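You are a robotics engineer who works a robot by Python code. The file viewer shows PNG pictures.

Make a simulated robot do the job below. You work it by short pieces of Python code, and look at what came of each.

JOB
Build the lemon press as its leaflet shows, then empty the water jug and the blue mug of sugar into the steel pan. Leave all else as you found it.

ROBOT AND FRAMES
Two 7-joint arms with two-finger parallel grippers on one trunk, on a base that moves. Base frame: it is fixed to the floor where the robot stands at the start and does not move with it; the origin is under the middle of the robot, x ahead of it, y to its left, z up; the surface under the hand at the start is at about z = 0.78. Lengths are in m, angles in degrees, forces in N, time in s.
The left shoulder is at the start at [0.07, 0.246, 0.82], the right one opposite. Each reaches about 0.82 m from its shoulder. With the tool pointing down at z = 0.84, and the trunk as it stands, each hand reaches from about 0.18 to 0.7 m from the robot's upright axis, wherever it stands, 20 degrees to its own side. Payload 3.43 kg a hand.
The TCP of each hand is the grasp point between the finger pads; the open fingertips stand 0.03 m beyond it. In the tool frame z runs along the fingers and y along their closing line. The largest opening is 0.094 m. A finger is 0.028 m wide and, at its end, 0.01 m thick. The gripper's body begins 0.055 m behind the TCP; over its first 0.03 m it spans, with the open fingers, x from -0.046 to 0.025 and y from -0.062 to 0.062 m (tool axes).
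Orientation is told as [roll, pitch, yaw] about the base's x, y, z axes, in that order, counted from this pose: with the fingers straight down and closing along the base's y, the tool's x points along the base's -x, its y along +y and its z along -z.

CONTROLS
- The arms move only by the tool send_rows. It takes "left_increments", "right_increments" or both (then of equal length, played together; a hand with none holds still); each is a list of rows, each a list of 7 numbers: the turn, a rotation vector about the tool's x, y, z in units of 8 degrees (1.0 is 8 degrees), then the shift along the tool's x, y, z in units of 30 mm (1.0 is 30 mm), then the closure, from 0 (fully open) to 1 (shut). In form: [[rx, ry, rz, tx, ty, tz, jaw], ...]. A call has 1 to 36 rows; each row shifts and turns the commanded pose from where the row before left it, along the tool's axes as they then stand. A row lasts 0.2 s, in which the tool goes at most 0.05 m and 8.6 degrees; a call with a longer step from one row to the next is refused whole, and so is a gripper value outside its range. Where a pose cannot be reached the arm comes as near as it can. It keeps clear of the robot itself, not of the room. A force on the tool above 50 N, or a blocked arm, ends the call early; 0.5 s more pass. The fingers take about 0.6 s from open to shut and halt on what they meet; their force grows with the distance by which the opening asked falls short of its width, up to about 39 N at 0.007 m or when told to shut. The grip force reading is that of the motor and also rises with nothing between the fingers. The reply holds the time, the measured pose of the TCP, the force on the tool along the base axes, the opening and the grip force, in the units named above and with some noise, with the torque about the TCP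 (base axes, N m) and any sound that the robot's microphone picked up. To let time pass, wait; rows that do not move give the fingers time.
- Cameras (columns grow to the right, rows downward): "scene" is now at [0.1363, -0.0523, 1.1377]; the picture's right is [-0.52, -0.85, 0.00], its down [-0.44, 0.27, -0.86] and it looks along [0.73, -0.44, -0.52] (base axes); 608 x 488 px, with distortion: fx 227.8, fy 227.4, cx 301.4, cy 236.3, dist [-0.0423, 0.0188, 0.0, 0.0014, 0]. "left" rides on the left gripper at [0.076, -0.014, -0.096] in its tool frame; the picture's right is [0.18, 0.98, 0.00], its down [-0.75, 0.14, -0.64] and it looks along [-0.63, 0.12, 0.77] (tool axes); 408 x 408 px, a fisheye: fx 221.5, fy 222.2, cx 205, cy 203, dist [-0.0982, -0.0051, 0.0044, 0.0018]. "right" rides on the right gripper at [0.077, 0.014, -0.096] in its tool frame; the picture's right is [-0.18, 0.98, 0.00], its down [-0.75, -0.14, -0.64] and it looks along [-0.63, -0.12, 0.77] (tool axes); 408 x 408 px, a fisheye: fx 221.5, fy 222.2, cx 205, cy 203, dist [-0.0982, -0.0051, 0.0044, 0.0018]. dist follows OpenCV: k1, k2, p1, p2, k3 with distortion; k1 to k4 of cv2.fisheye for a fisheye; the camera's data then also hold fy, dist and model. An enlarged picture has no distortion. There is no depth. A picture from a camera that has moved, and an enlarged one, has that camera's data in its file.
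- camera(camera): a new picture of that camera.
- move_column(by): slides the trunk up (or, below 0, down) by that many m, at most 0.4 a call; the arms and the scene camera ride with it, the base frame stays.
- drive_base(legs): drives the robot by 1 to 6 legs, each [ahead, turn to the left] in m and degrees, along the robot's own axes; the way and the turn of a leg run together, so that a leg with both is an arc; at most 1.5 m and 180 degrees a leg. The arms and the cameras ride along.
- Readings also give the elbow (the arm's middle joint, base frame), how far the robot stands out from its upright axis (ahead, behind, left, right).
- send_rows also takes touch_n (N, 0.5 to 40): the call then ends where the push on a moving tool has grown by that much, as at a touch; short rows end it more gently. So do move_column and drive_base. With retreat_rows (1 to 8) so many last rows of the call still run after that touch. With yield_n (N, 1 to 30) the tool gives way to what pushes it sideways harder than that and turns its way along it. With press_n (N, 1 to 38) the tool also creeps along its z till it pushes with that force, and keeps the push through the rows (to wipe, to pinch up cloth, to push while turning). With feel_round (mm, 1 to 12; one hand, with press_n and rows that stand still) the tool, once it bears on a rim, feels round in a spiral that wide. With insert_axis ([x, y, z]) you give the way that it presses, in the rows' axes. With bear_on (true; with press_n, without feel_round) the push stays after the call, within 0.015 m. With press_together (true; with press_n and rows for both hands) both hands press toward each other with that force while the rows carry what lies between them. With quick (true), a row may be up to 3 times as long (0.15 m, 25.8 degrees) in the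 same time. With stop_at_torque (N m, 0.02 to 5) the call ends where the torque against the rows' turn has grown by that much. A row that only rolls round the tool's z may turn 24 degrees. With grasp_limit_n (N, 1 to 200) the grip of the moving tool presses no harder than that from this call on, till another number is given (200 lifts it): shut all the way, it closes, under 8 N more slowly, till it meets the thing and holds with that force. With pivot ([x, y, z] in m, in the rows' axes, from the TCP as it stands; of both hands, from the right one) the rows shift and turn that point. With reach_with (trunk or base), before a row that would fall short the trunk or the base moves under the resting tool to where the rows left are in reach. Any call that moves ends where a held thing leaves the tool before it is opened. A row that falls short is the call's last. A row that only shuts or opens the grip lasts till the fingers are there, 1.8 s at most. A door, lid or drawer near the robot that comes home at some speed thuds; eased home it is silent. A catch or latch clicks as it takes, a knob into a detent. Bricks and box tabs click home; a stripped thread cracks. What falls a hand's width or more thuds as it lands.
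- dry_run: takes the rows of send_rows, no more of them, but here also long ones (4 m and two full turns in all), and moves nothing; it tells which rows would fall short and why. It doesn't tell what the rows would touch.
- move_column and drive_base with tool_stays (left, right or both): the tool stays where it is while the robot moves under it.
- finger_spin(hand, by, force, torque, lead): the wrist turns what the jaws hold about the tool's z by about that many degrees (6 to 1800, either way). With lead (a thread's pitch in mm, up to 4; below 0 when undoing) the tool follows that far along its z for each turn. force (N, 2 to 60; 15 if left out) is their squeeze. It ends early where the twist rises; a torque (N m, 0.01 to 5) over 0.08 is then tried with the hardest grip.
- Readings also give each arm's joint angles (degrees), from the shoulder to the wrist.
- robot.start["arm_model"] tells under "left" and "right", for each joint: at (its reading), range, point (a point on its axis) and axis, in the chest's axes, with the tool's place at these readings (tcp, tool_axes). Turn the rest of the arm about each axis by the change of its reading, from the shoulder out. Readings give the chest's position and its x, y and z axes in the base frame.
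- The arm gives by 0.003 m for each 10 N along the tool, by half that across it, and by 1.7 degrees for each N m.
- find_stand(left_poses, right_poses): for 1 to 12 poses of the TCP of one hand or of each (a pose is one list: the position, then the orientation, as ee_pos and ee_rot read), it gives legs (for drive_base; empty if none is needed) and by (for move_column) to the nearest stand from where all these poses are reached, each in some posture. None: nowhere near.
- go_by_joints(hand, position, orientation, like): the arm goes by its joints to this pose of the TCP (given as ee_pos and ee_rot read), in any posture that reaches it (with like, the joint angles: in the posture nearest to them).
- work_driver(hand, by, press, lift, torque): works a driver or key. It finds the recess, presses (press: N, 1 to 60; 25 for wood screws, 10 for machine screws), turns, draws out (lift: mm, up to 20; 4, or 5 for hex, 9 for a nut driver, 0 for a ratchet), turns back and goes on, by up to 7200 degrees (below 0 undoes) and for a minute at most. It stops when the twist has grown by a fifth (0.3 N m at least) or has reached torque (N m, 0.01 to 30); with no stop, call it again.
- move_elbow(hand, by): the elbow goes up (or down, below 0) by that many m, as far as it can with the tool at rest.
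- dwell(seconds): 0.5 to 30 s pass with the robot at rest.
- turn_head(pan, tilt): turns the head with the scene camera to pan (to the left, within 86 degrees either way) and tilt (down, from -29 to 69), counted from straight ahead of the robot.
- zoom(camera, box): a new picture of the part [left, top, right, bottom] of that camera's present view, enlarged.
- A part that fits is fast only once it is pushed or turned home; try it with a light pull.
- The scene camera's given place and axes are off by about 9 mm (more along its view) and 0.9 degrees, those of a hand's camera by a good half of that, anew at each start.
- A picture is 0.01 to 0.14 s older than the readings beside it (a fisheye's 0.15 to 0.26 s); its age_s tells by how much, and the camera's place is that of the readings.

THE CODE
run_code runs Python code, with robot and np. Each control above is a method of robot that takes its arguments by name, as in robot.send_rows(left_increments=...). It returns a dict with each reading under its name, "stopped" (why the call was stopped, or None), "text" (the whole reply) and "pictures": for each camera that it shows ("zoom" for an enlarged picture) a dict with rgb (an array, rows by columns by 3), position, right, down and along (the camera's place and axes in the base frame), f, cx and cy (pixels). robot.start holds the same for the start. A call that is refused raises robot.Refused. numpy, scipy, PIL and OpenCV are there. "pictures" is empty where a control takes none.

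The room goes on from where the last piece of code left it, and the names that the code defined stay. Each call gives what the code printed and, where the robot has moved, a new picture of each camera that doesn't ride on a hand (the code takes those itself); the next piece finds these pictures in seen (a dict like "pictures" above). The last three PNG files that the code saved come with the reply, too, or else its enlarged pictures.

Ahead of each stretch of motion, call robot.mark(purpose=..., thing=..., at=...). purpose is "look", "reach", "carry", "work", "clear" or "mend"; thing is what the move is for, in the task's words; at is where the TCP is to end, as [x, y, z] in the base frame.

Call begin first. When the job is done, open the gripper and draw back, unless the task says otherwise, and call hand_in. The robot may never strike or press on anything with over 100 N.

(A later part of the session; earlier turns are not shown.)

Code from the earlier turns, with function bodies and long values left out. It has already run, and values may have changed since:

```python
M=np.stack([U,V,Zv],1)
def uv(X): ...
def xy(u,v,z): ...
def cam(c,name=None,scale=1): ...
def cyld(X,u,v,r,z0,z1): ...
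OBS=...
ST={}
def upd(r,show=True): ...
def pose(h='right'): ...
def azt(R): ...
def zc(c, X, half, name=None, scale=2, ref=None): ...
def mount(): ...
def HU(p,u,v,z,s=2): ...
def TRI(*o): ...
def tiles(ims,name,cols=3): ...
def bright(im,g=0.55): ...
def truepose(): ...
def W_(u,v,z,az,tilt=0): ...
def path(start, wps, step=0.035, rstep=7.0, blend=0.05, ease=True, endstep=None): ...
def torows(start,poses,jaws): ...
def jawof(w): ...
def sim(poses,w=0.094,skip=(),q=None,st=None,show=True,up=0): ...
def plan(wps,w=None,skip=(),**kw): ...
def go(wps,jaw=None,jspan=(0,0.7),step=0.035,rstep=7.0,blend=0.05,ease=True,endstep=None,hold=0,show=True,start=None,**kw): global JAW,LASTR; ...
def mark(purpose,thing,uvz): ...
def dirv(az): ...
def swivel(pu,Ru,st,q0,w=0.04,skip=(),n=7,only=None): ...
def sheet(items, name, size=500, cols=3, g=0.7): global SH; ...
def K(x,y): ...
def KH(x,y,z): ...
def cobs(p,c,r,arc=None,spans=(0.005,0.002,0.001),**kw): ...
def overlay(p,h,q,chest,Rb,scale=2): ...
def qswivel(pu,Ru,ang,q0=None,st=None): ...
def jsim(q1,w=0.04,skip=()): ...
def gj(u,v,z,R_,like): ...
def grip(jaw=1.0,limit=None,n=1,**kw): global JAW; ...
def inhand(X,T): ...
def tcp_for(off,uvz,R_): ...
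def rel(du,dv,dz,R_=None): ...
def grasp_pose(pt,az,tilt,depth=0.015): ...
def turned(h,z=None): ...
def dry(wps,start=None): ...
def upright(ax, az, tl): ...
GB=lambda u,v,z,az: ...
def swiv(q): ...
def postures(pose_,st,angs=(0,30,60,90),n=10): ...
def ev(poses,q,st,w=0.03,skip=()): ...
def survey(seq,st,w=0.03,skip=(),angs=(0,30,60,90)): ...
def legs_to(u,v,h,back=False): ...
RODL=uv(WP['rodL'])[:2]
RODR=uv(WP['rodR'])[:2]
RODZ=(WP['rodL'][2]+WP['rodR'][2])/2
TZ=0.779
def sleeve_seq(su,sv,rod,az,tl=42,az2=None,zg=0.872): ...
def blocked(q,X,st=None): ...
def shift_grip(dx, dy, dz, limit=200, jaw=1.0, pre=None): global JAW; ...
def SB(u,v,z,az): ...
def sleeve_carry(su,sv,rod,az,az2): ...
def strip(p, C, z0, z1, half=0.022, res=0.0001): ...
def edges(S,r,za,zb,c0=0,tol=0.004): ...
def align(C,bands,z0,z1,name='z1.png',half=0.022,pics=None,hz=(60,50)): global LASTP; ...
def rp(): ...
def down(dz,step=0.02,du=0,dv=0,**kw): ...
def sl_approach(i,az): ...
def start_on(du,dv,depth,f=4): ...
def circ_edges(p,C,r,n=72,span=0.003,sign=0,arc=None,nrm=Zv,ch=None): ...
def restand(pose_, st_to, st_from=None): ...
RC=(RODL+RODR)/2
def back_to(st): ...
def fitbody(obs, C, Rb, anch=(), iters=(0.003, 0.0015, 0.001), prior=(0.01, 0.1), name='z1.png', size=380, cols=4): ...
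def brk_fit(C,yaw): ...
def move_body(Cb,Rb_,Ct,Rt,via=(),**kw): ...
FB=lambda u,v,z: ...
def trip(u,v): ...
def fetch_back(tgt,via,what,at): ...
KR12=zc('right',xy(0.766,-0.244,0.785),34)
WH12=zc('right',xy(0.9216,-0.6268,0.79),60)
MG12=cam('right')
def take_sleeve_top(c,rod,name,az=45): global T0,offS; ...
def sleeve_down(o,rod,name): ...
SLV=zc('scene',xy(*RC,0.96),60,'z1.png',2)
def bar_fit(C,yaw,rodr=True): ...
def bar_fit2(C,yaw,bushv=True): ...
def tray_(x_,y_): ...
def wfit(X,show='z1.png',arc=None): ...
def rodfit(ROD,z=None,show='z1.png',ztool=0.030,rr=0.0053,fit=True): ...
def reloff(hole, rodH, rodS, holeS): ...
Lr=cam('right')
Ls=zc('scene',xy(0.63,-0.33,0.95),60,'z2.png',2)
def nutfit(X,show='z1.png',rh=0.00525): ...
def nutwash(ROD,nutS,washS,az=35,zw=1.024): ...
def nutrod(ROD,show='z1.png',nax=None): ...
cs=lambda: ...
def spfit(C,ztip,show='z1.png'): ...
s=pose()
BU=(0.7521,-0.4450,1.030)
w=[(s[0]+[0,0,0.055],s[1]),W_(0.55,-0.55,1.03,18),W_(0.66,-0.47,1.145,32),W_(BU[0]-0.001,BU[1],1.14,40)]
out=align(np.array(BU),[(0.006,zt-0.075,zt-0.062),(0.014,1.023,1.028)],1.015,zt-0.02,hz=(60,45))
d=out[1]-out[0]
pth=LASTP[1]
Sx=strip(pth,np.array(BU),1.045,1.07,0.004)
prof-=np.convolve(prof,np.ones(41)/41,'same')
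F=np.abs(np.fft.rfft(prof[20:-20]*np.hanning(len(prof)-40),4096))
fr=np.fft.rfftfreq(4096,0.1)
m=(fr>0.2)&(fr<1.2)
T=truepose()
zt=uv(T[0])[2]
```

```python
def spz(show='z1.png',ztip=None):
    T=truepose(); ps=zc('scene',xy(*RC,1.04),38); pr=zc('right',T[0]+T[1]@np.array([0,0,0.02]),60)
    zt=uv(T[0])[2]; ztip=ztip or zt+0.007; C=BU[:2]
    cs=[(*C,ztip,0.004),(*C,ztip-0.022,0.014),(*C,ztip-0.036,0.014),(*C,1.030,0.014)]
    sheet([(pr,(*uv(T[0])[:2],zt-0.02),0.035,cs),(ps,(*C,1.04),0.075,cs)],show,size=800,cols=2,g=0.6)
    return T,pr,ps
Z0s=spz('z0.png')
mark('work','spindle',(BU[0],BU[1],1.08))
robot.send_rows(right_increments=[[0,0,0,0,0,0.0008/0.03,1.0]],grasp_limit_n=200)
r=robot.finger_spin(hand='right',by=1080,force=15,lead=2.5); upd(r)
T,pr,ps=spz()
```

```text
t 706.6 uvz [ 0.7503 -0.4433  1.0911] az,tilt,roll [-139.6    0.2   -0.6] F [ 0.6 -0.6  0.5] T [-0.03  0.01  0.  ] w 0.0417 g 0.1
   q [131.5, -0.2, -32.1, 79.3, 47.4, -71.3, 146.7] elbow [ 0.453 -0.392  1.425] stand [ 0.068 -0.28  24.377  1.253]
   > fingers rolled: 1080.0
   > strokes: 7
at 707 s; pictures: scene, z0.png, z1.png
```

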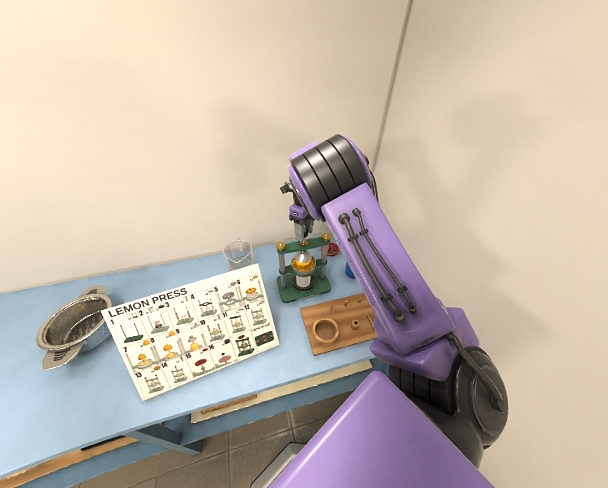

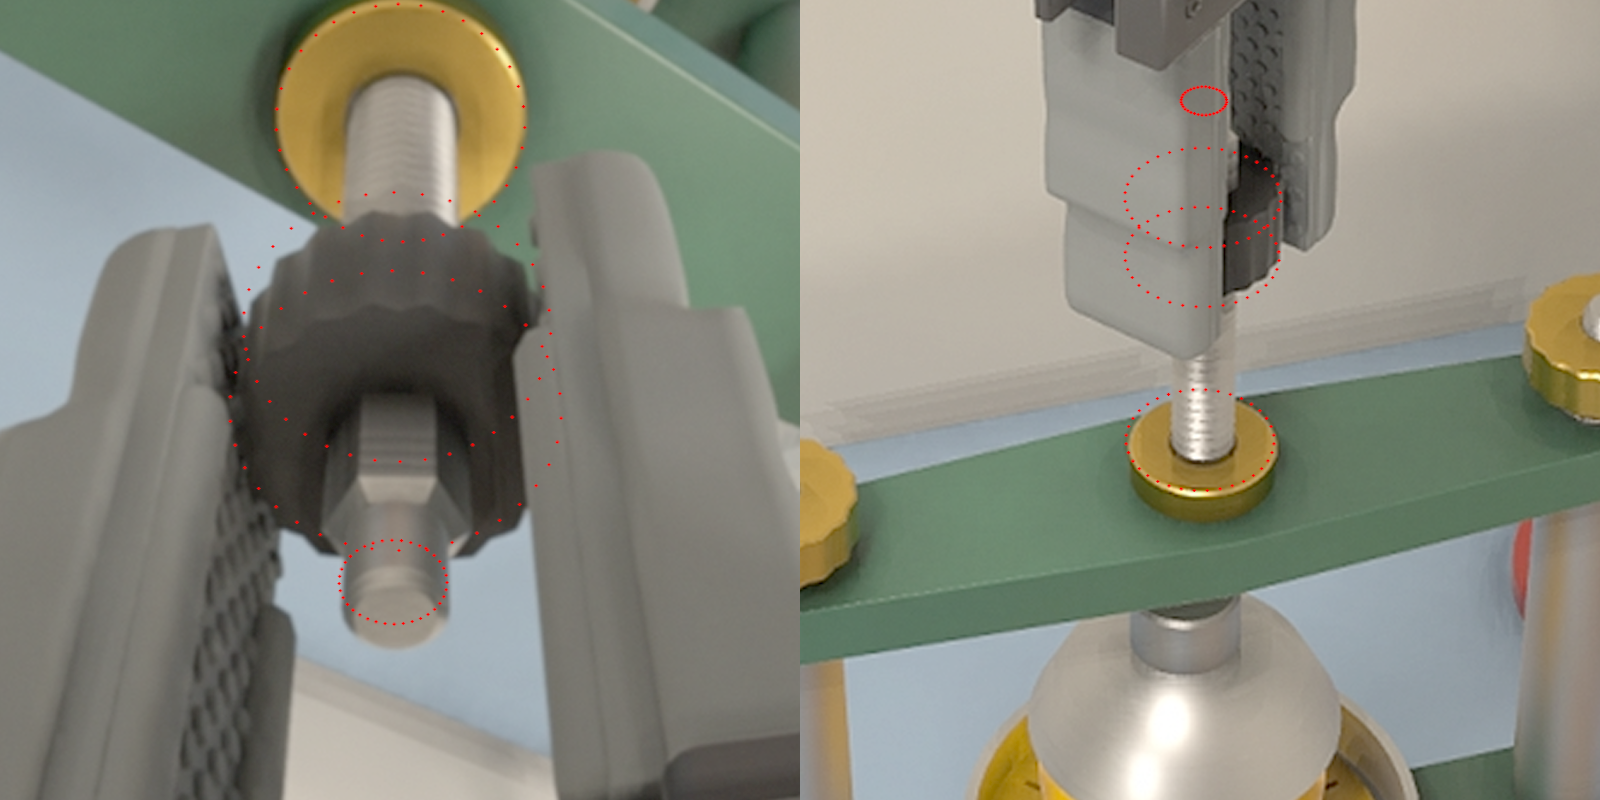

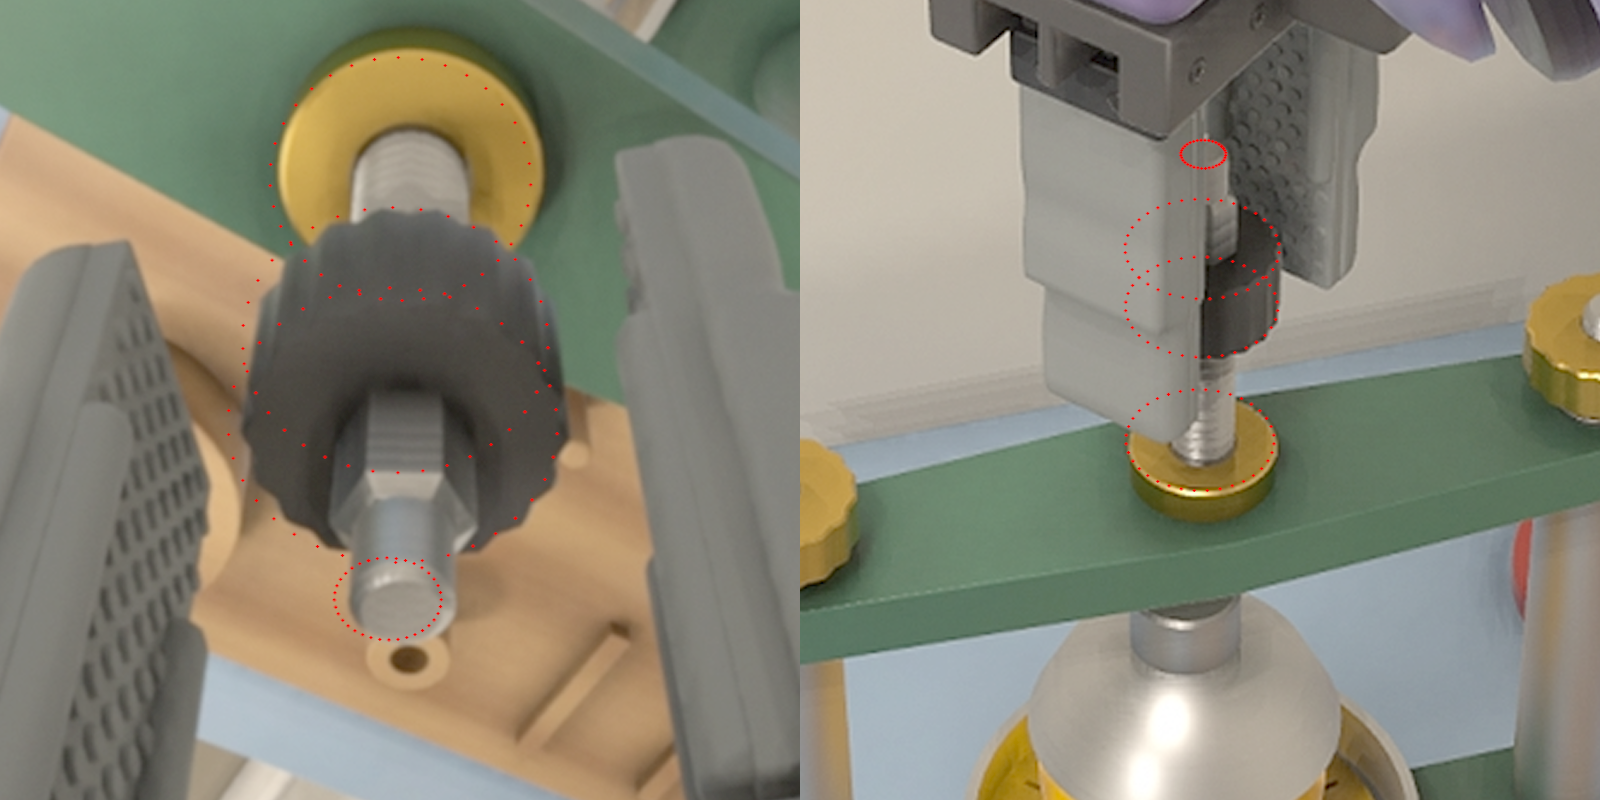

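```python
r=robot.finger_spin(hand='right',by=720,force=15,lead=2.5); upd(r)
T,pr,ps=spz()
```

```text
t 759.6 uvz [ 0.7506 -0.444   1.0841] az,tilt,roll [-79.1  -0.8  -0.3] F [0.  0.2 0. ] T [0.03 0.01 0.  ] w 0.0419 g 0.0
   q [134.8, 7.9, -22.9, 79.3, 32.2, -67.0, 92.3] elbow [ 0.456 -0.431  1.436] stand [ 0.069 -0.279 24.377  1.253]
   > fingers rolled: 719.0
   > strokes: 5
at 760 s; pictures: scene, z1.png
```

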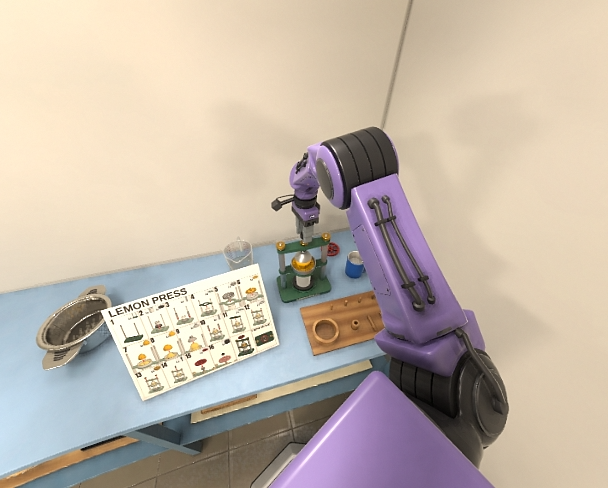

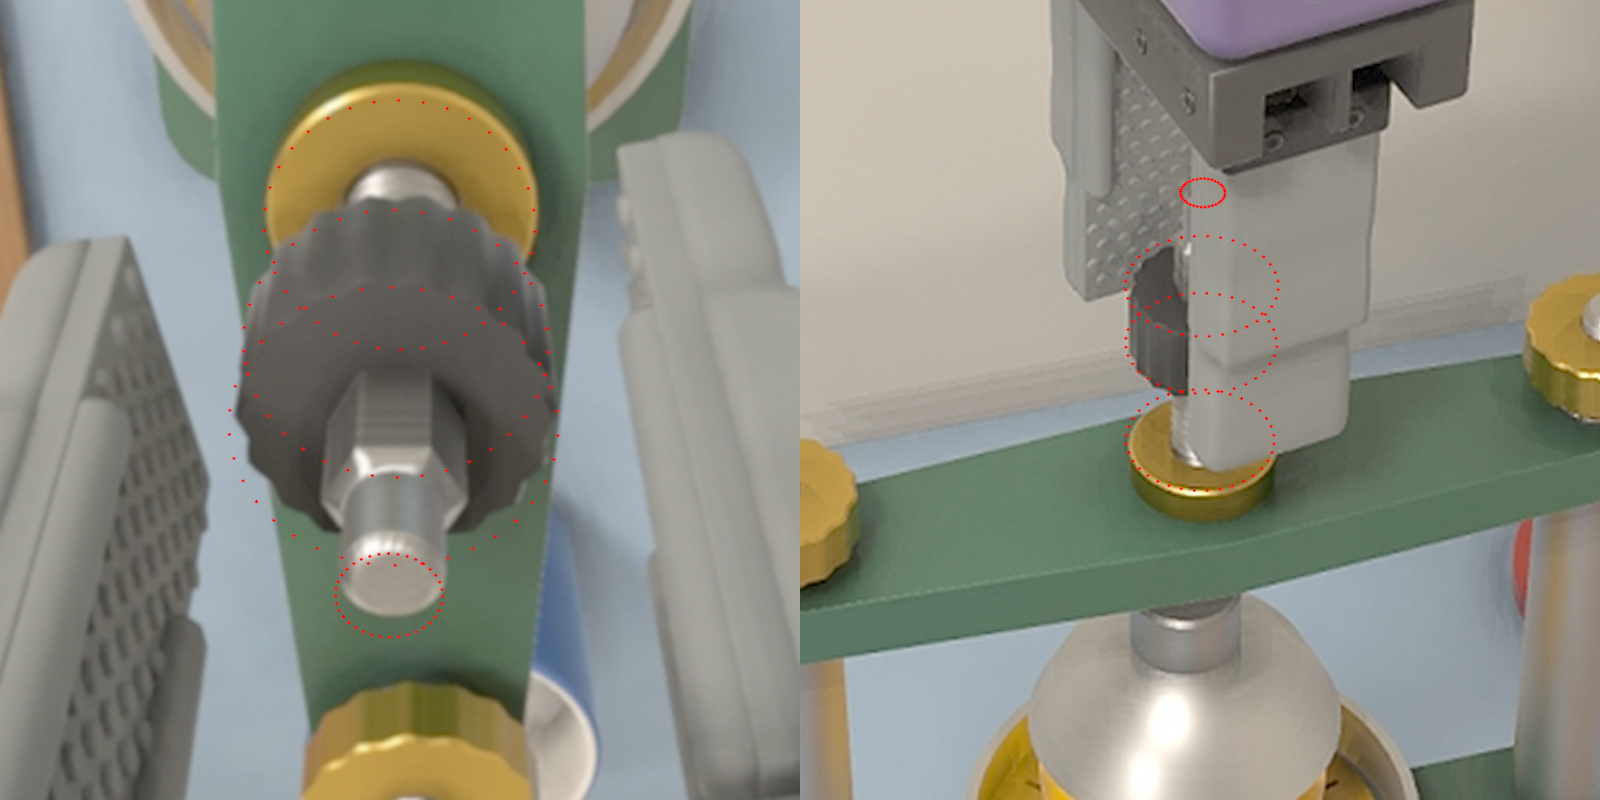

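```python
r=robot.finger_spin(hand='right',by=400,force=12,lead=4); upd(r); print(r['text'][-200:])
T,pr,ps=spz()
```

```text
t 785.7 uvz [ 0.7524 -0.4437  1.0852] az,tilt,roll [-79.3  -0.8   0.1] F [-0.2 -0.3 -0.2] T [0.01 0.01 0.02] w 0.043 g 0.1
   q [135.1, 8.2, -22.4, 79.8, 31.2, -66.1, 92.6] elbow [ 0.46  -0.435  1.434] stand [ 0.069 -0.279 24.377  1.253]
   STOPPED: it turns too hard, or the strokes slip, at about 0.56 N m
   > fingers rolled: 57.0
   > strokes: 4
   > stopped: it turns too hard, or the strokes slip, at about 0.56 N m
[[0.9983, 0.0589, -0.0002], [-0.0589, 0.9983, 0.0], [0.0002, 0.0, 1.0]]
head pan, tilt: [-39.9, 41.9]
fingers rolled: 57.0
strokes: 4
stopped: it turns too hard, or the strokes slip, at about 0.56 N m
at 786 s; pictures: scene, z1.png
```

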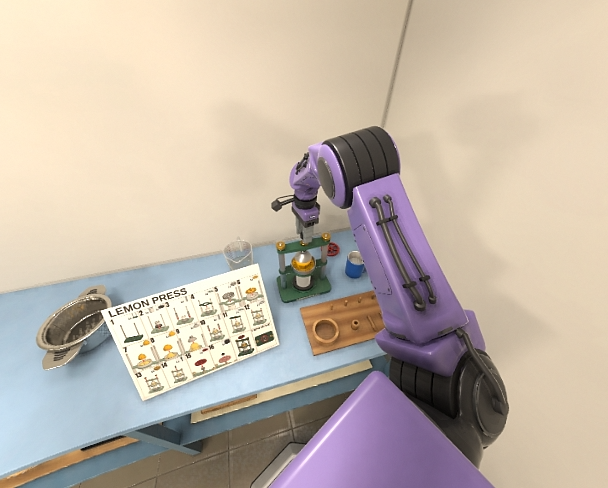

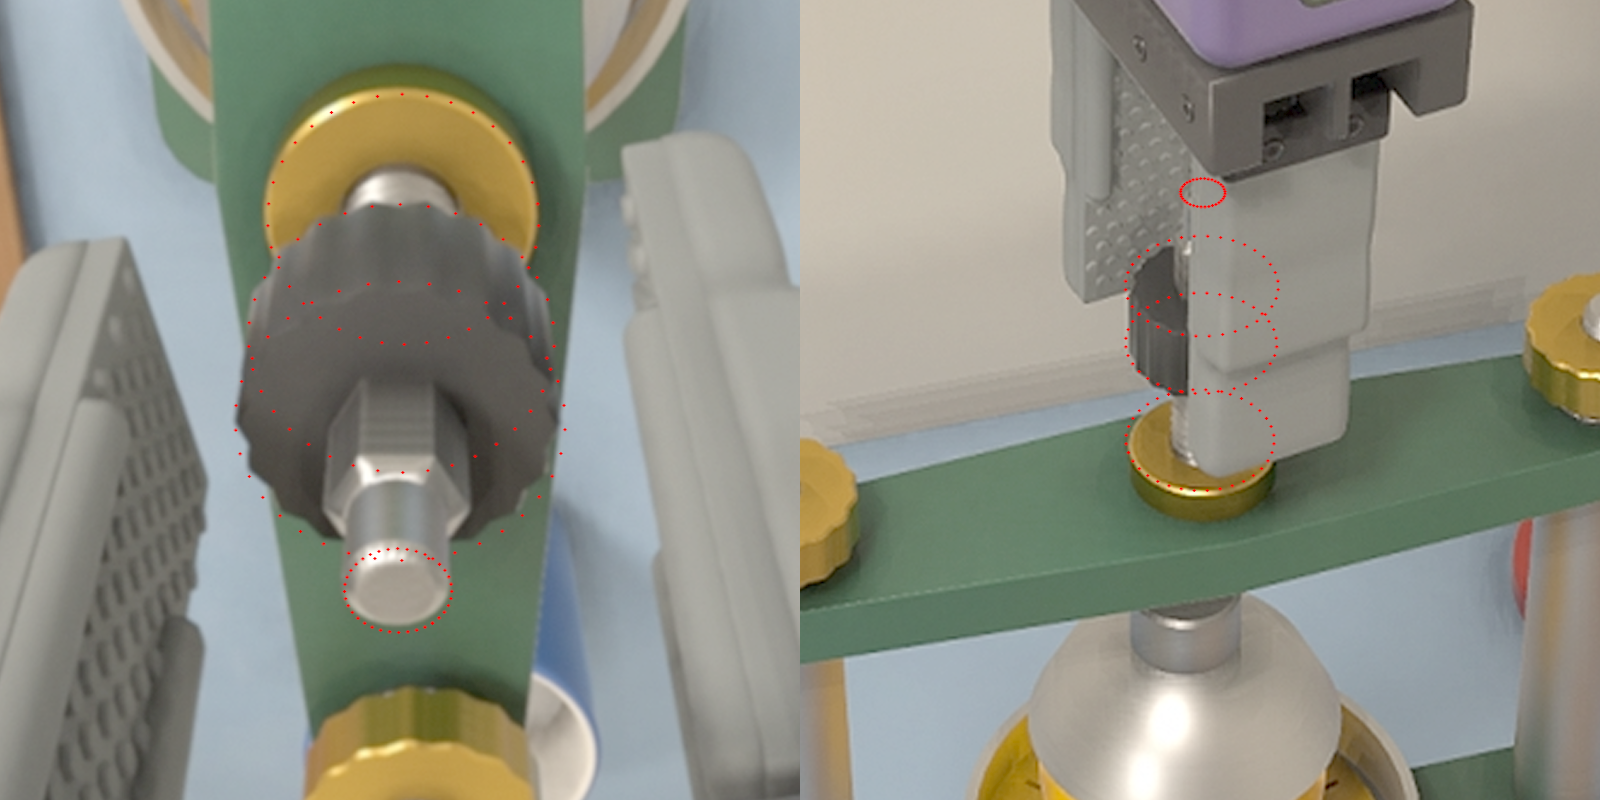

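```python
WC=(0.9216,-0.6268,0.789); CP=(0.7661,-0.2441,0.7906)
ws=zc('scene',xy(*WC),38); HEXP=zc('right',xy(BU[0],BU[1],1.08),40)
cs=[(*WC[:2],0.784,0.044),(*WC,0.01)]
sheet([(ws,WC,0.06,cs),(WH12,WC,0.06,cs),(SLV,WC,0.06,cs),(Lr,WC,0.06,cs),(KR12,CP,0.025,[(*CP,0.009)]),(Ls if False else MG12,WC,0.06,cs)],'z1.png',size=560)
cam('right','z2.png',2); cam('scene','z3.png',2)
```

```text
at 786 s; pictures: z1.png, z2.png, z3.png
```

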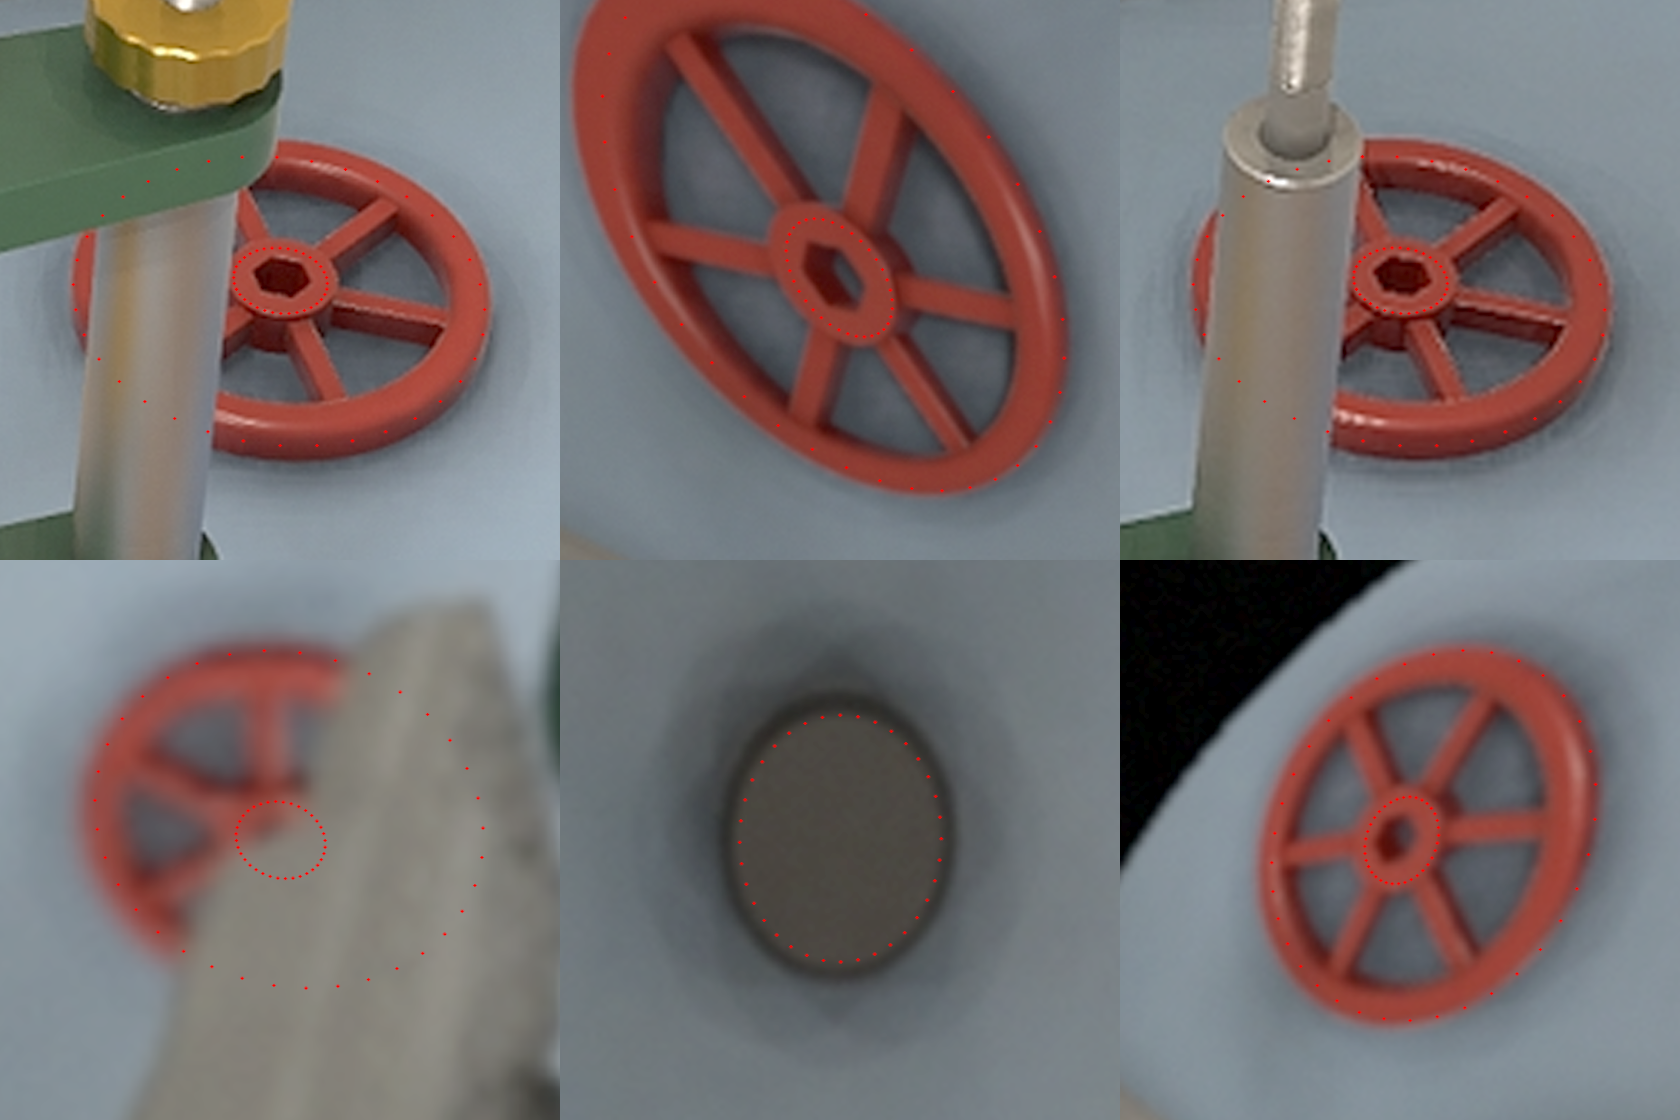

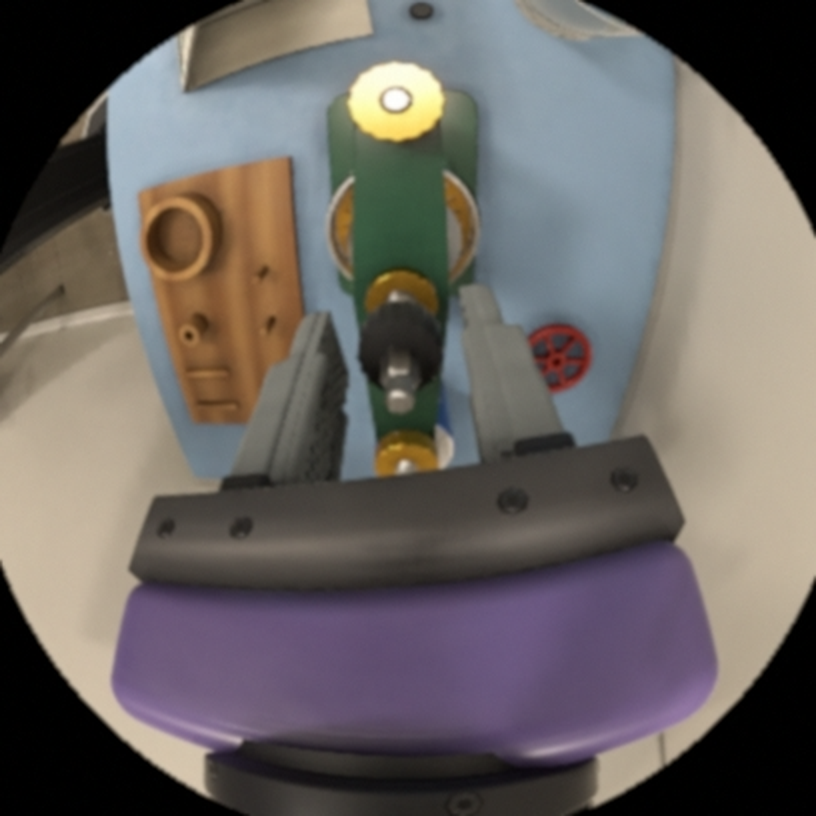

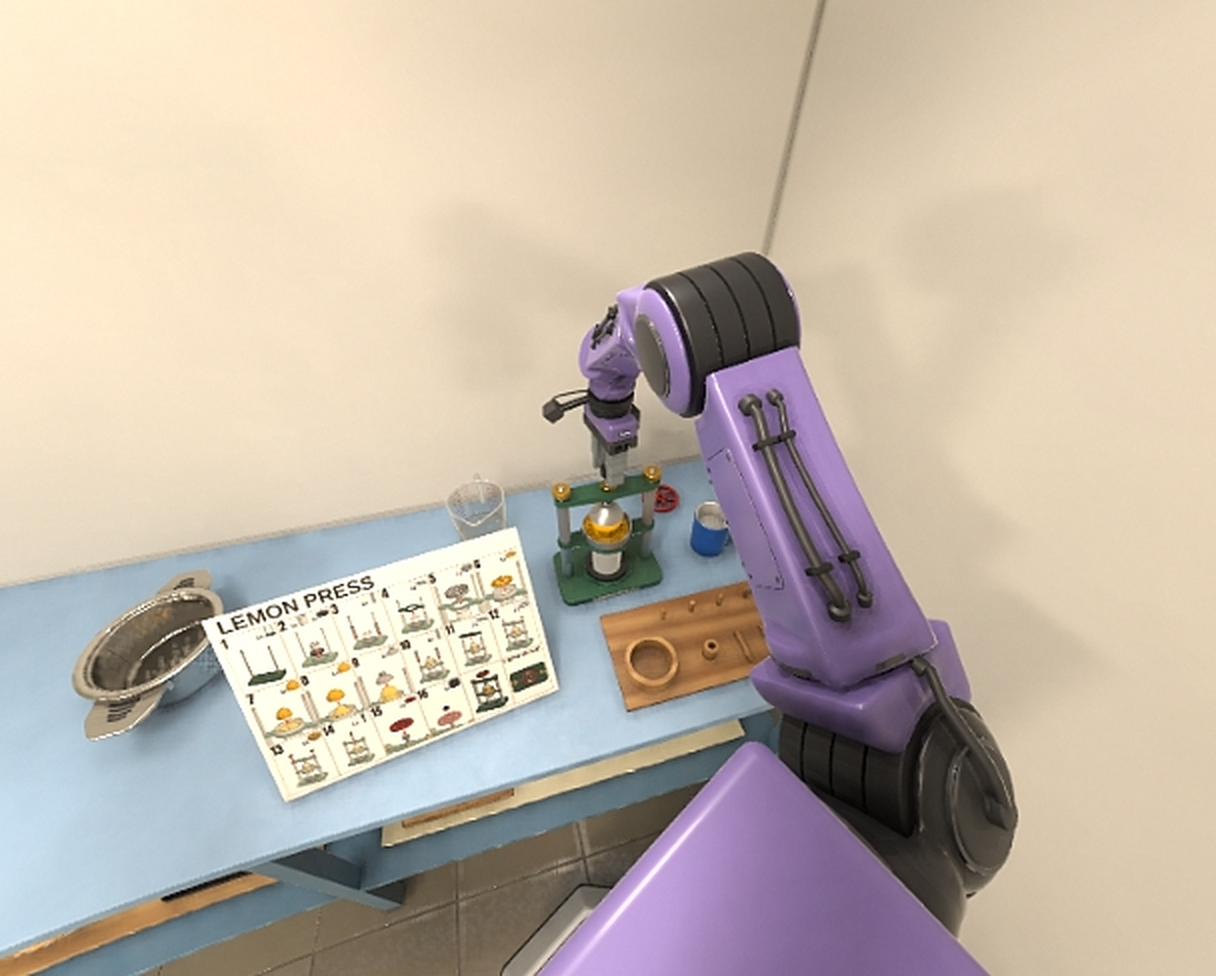

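```python
OBS['spindle']=lambda X: np.minimum(cyld(X,*BU[:2],0.014,1.02,1.068),cyld(X,*BU[:2],0.006,1.02,1.090))
OBS['jug']=lambda X: cyld(X,0.895,-0.205,0.062,TZ,TZ+0.175)
q0=np.array(ST['right_joint angles'])
for stt in ((0.135,-0.45,64,1.253),(0.135,-0.42,60,1.253),(0.135,-0.48,70,1.253),(0.135,-0.48,70,1.20)):
    for az,tl in ((0,0),(0,8)):
        g=W_(WC[0]-0.026*np.sin(np.radians(tl)),WC[1],0.812,az,tl)
        seq=[W_(0.752,-0.445,1.15,az,tl),W_(0.86,-0.60,1.12,az,tl),(g[0]+xy(-0.005,0,0.15),g[1]),g]
        q,e=qswivel(uv(seq[0][0]),M.T@seq[0][1],0,q0=np.array([140,20,-10,90,10,-60,30.]),st=stt)
        print(stt,az,tl,end=' '); sim(path(seq[0],seq[1:]),0.094,q=q,st=stt)
```

```text
(0.135, -0.45, 64, 1.253) 0 0 sim n 17 err 0.000 q [154. 100. -20.  41. -40. -63.  21.] elbow [ 0.641 -0.62   1.186] [('fing-spindle', 0.026, 1), ('cam-mug', 0.041, 16), ('cam-back', 0.053, 16), ('body-back', 0.054, 16)]
(0.135, -0.45, 64, 1.253) 0 8 sim n 17 err 0.000 q [138.  86. -32.  56. -15. -37.   6.] elbow [ 0.657 -0.603  1.239] [('cam-mug', 0.022, 16), ('fing-spindle', 0.026, 1), ('cam-nuts', 0.055, 10), ('cam-bar', 0.057, 11)]
(0.135, -0.42, 60, 1.253) 0 0 sim n 17 err 0.000 q [167. 106. -14.  37. -57. -71.  23.] elbow [ 0.626 -0.614  1.16 ] [('fing-spindle', 0.026, 1), ('cam-mug', 0.041, 16), ('cam-back', 0.053, 16), ('arm-nuts', 0.053, 16)]
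(0.135, -0.42, 60, 1.253) 0 8 sim n 17 err 0.000 q [132.  93.  -9.  53. -38. -45.  17.] elbow [ 0.635 -0.624  1.217] [('cam-mug', 0.022, 16), ('fing-spindle', 0.026, 1), ('cam-nuts', 0.055, 10), ('cam-bar', 0.057, 11)]
(0.135, -0.48, 70, 1.253) 0 0 sim n 17 err 0.000 q [158.  93. -51.  44. -10. -54.  10.] elbow [ 0.662 -0.593  1.213] [('fing-spindle', 0.026, 1), ('cam-mug', 0.041, 16), ('cam-back', 0.053, 16), ('body-back', 0.054, 16)]
(0.135, -0.48, 70, 1.253) 0 8 sim n 17 err 0.000 q [153.  85. -57.  58.   2. -34.  -3.] elbow [ 0.669 -0.584  1.247] [('cam-mug', 0.022, 16), ('fing-spindle', 0.026, 1), ('cam-nuts', 0.055, 10), ('cam-bar', 0.057, 11)]
(0.135, -0.48, 70, 1.2) 0 0 sim n 17 err 0.000 q [154.  79. -60.  55.   9. -52.   2.] elbow [ 0.671 -0.574  1.219] [('fing-spindle', 0.026, 1), ('cam-mug', 0.041, 16), ('cam-back', 0.053, 16), ('body-back', 0.054, 16)]
(0.135, -0.48, 70, 1.2) 0 8 sim n 17 err 0.000 q [156.  74. -67.  67.  16. -35. -10.] elbow [ 0.67  -0.566  1.245] [('cam-mug', 0.022, 16), ('fing-spindle', 0.026, 1), ('cam-nuts', 0.055, 10), ('arm-nuts', 0.055, 16)]
at 786 s; pictures: none, as the robot has not moved
```

```python
STW=(0.128,-0.47,68,1.253)
car=restand(W_(0.745,-0.36,1.16,0),STW); print(uv(car[0]),azt(car[1]))
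s=pose()
w=[(s[0]+[0,0,0.07],s[1]),car]
q=plan(w,w=0.06,skip=('spindle',),blend=0.03)
mark('clear','spindle',(BU[0],BU[1],1.155))
go(w,jaw=0.0,jspan=(0.35,1.0),blend=0.03,start=s,step=0.04)
SPD=zc('scene',xy(*RC,1.03),40,'z1.png',2)
mark('reach','hand wheel',(WC[0],WC[1],0.812))
back_to(STW)
upd(robot.turn_head(pan=-80,tilt=44))
cam('scene','z2.png',2)
```

```text
[ 0.592  -0.6247  1.16  ] [-43.6234   0.       0.    ]
sim n 11 err 0.000 q [170.  11. -46. 112.  17. -62.  38.] elbow [ 0.328 -0.514  1.526] [('fing-bar', 0.04, 0), ('fing-nuts', 0.061, 0), ('fing-rodR', 0.069, 0), ('fing-rodL', 0.069, 0)]
dry: every row is in reach
t 786.9 uvz [ 0.7491 -0.4454  1.1229] az,tilt,roll [-79.   -0.7  -0.2] F [0.7 1.  2.3] T [ 0.05 -0.02  0.  ] w 0.0053 g 0.2
   q [139.3, 7.7, -23.3, 79.5, 31.7, -71.6, 94.8] elbow [ 0.442 -0.435  1.452] stand [ 0.07  -0.279 24.382  1.253]
   STOPPED: stopped in row 4 (right hand): the force on the tool passed its limit at 60 N (the readings are from after the stop); the commanded pose is now the measured one
   > right joints allow a turn about the tool's z of: [90.0, -320.0]
   > stops so far: 1, the hardest at 60 N
   > stopped in row 4 (right hand): the force on the tool passed its limit at 60 N (the readings are from after the stop); the commanded pose is now the measured one
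   true [ 0.7492 -0.4475  1.1226] [-79.16  -0.84  -0.14] miss mm [157.2 177.2 -37.4]
[[0, 82.525334028759], [-0.19946247404404718, 0], [0, -38.90760729204874]]
t 794.4 uvz [ 0.7377 -0.1222  1.1151] az,tilt,roll [-35.9  -0.9  -0.2] F [0.4 0.5 0.3] T [-0.01  0.03  0.02] w 0.0072 g 0.1
   q [138.6, 7.8, -23.2, 79.9, 31.4, -70.4, 94.2] elbow [ 0.51  -0.323  1.449] stand [ 0.128 -0.465 67.661  1.253]
   > stops so far: 1, the hardest at 60 N
t 795.9 uvz [ 0.7372 -0.1219  1.1153] az,tilt,roll [-35.9  -0.8  -0.2] F [0.7 0.1 0.2] T [-0.03  0.01 -0.01] w 0.0072 g 0.1
   q [138.6, 7.8, -23.2, 79.9, 31.4, -70.4, 94.2] elbow [ 0.51  -0.323  1.449] stand [ 0.129 -0.465 67.661  1.252]
   > stops so far: 1, the hardest at 60 N
at 796 s; hardest force stop 60 N; pictures: scene, z1.png, z2.png
```

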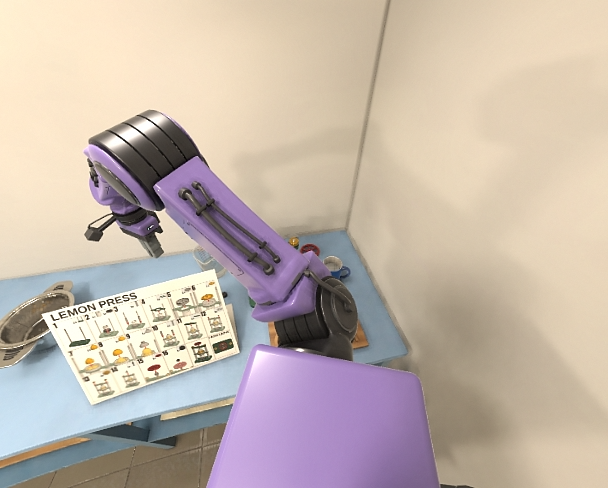

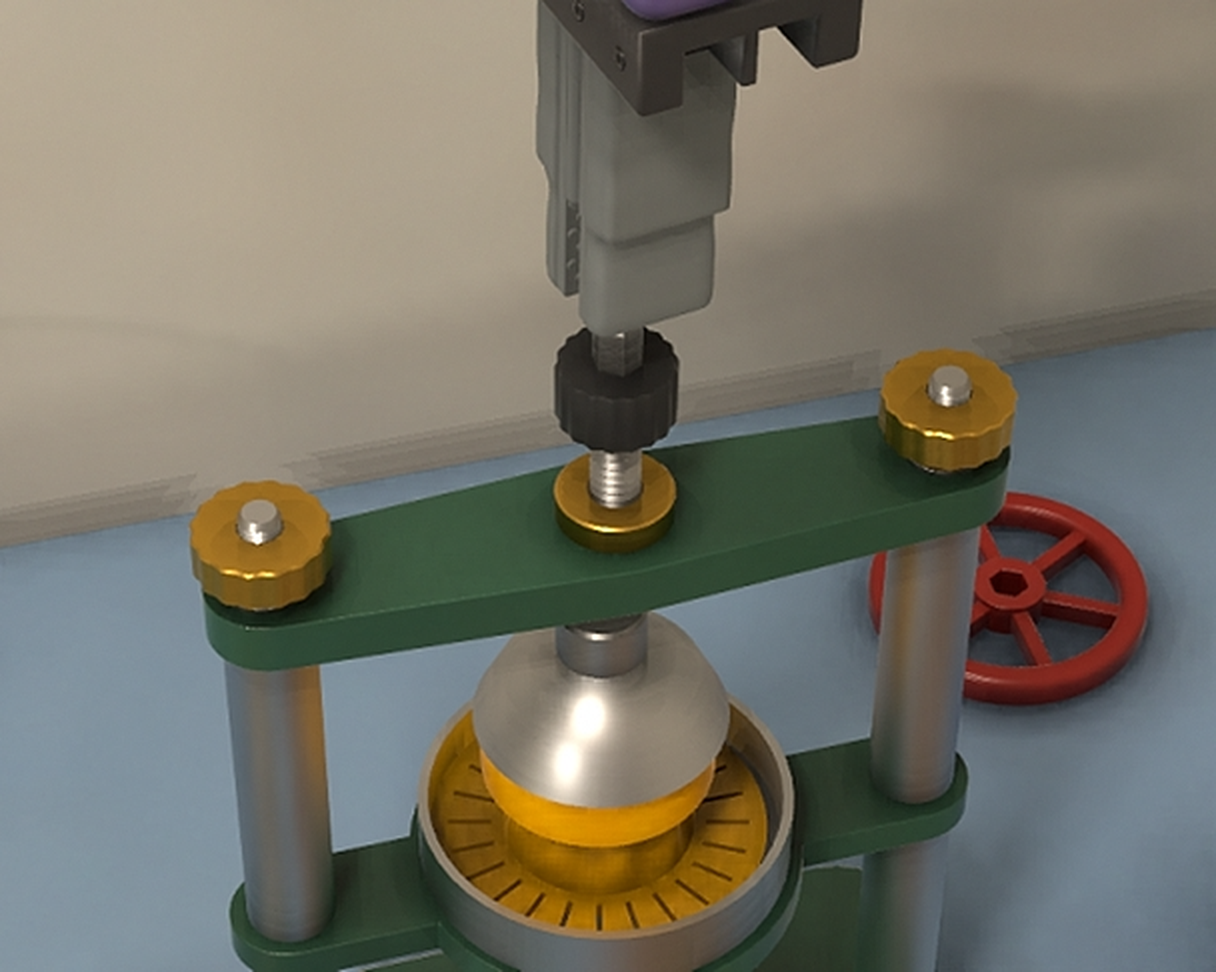

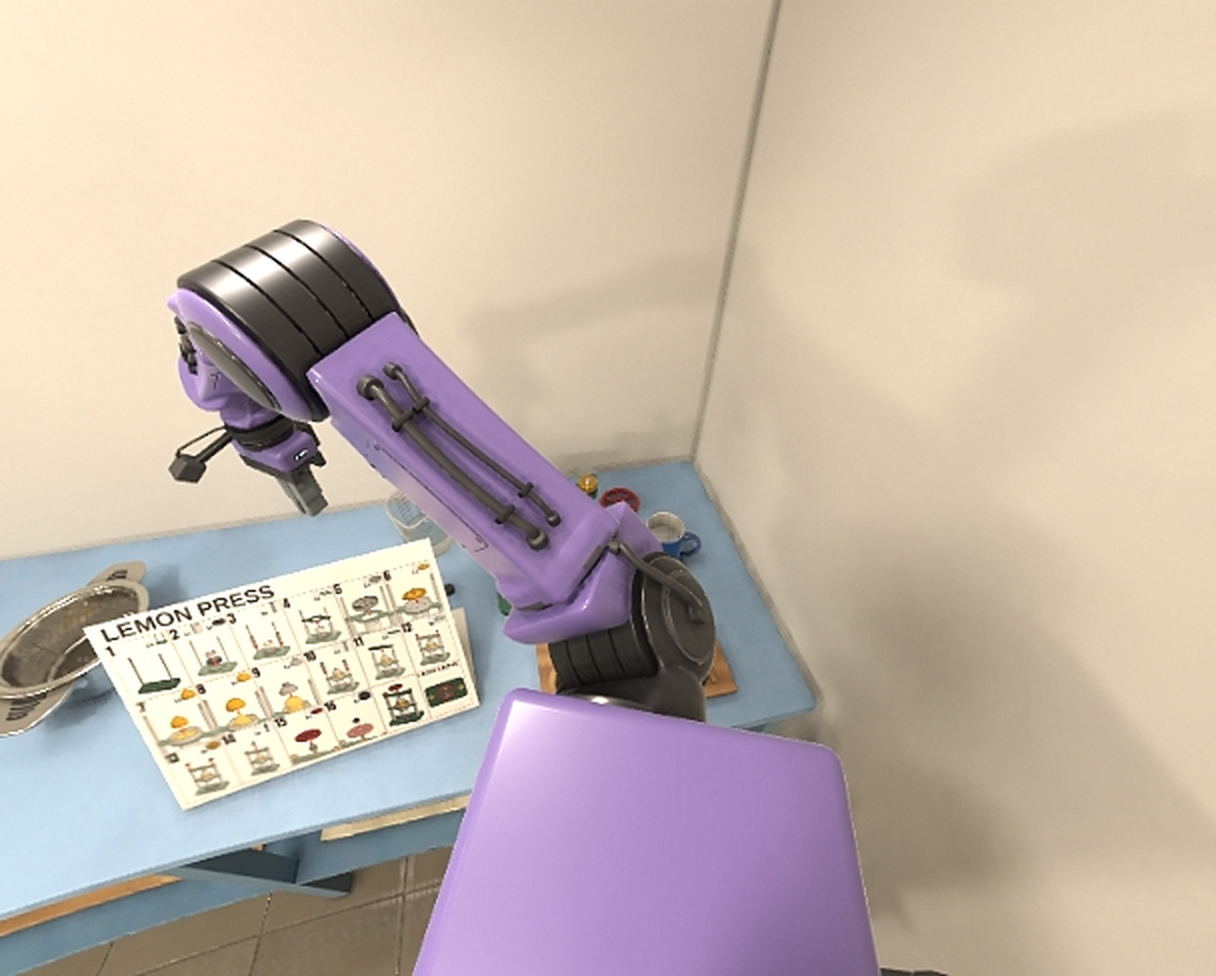

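```python
JAW=jawof(ST['right_width'])
_go=go
def go(*a,**k):
    r=_go(*a,**k)
    if r.get('stopped') and not any(x in k for x in ('touch_n','stop_at_torque')): raise RuntimeError('stopped: '+str(r['stopped']))
    return r
cam('right','z1.png',2)
pr=zc('right',xy(*RC,0.96),75,'z2.png',2); ps=zc('scene',xy(*RODR,1.0),40)
ms=[(*RODL,RODZ),(*RODR,RODZ),(*BU[:2],1.090),(0.752,-0.443,0.991)]
sheet([(pr,(*RC,0.97),0.16,[(*RODL,1.0385,0.016),(*RODR,1.0385,0.016)],ms),(ps,(*RODR,1.02),0.06,[(*RODR,1.0385,0.016)],ms)],'z3.png',size=750,cols=2)
```

```text
at 796 s; pictures: z1.png, z2.png, z3.png
```

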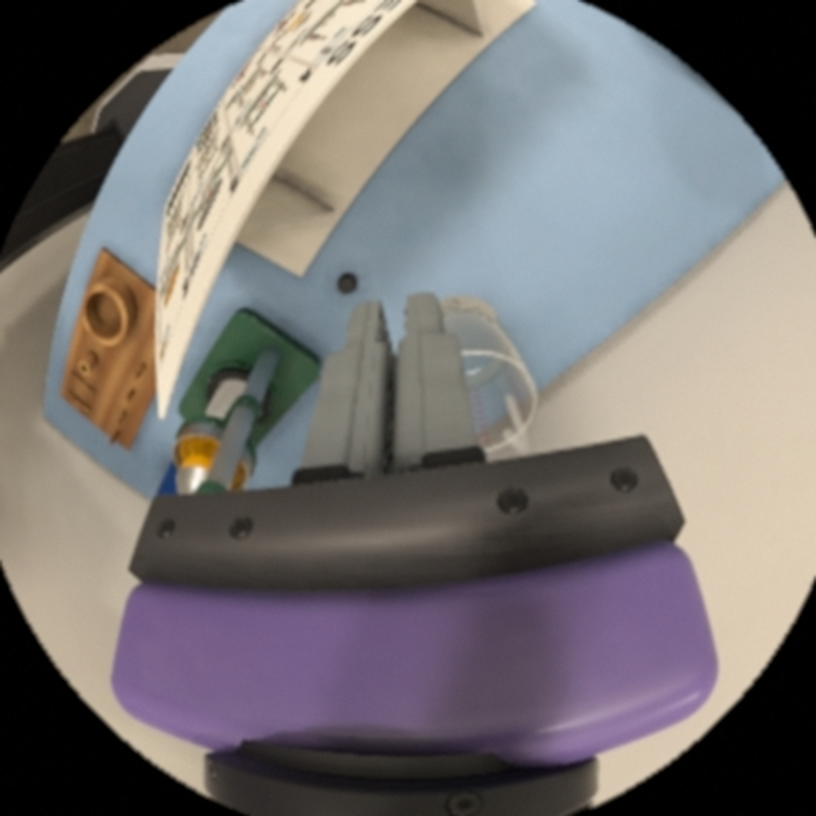

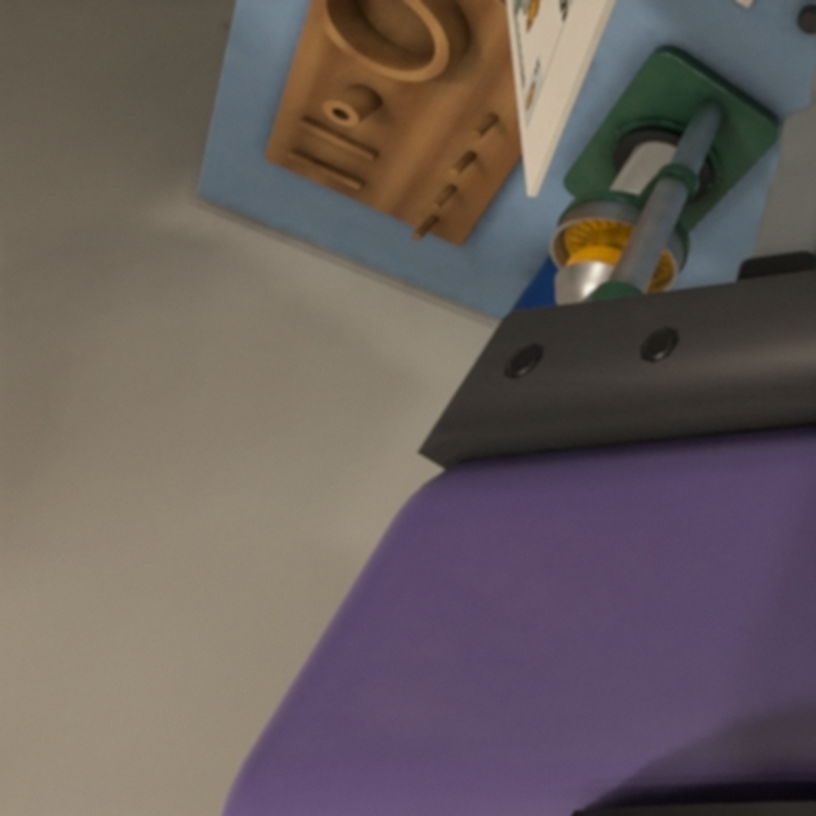

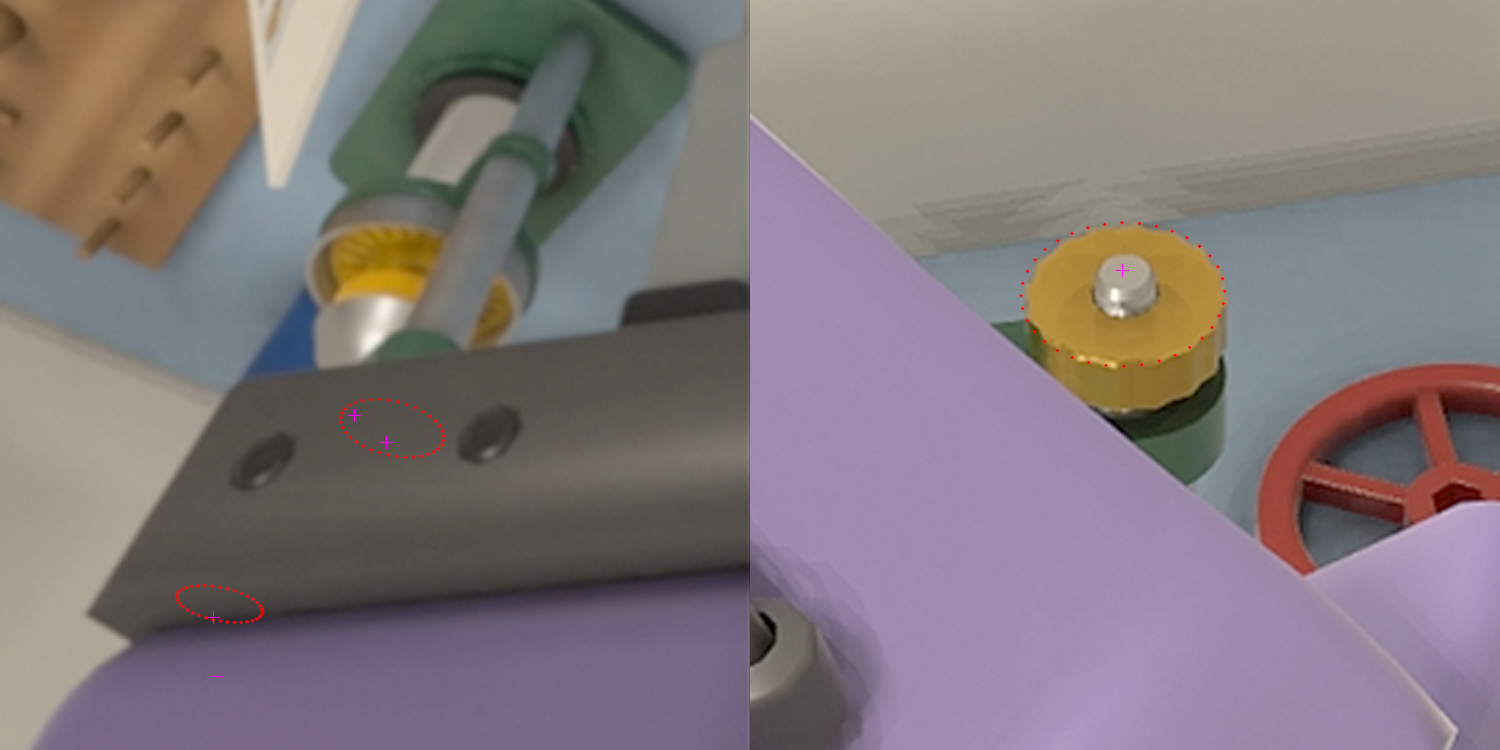

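```python
KR14=zc('right',xy(*CP),34); KS14=zc('scene',xy(*CP),38); JR14=zc('right',xy(0.9,-0.205,0.87),60,'z2.png',2); JS14=zc('scene',xy(0.9,-0.205,0.87),42,'z3.png',2)
sheet([(KR14,CP,0.025,[(*CP,0.01)]),(KS14,CP,0.025,[(*CP,0.01)]),(KR12,CP,0.025,[(*CP,0.01)])],'z1.png')
s=pose()
w=[W_(0.76,-0.25,1.17,-25),W_(0.80,-0.45,1.17,-5),W_(0.88,-0.61,1.10,0),W_(WC[0]-0.004,WC[1],0.97,0),W_(WC[0],WC[1],0.90,0)]
q=plan(w,w=0.094,blend=0.04)
sim(path(w[-1],[W_(WC[0],WC[1],0.812,0)]),0.094,q=q)
```

```text
sim n 24 err 0.000 q [158.  75. -62.  56.   8. -56.   4.] elbow [ 0.66  -0.573  1.293] [('fing-spindle', 0.05, 8), ('cam-back', 0.053, 23), ('fing-leaflet', 0.054, 0), ('body-back', 0.054, 23)]
dry: every row is in reach
sim n 5 err 0.000 q [161.  97. -42.  39. -22. -60.  14.] elbow [ 0.648 -0.6    1.195] [('cam-mug', 0.041, 4), ('cam-back', 0.053, 0), ('body-back', 0.054, 0), ('arm-back', 0.055, 0)]
at 796 s; pictures: scene, z2.png, z3.png, z1.png
```

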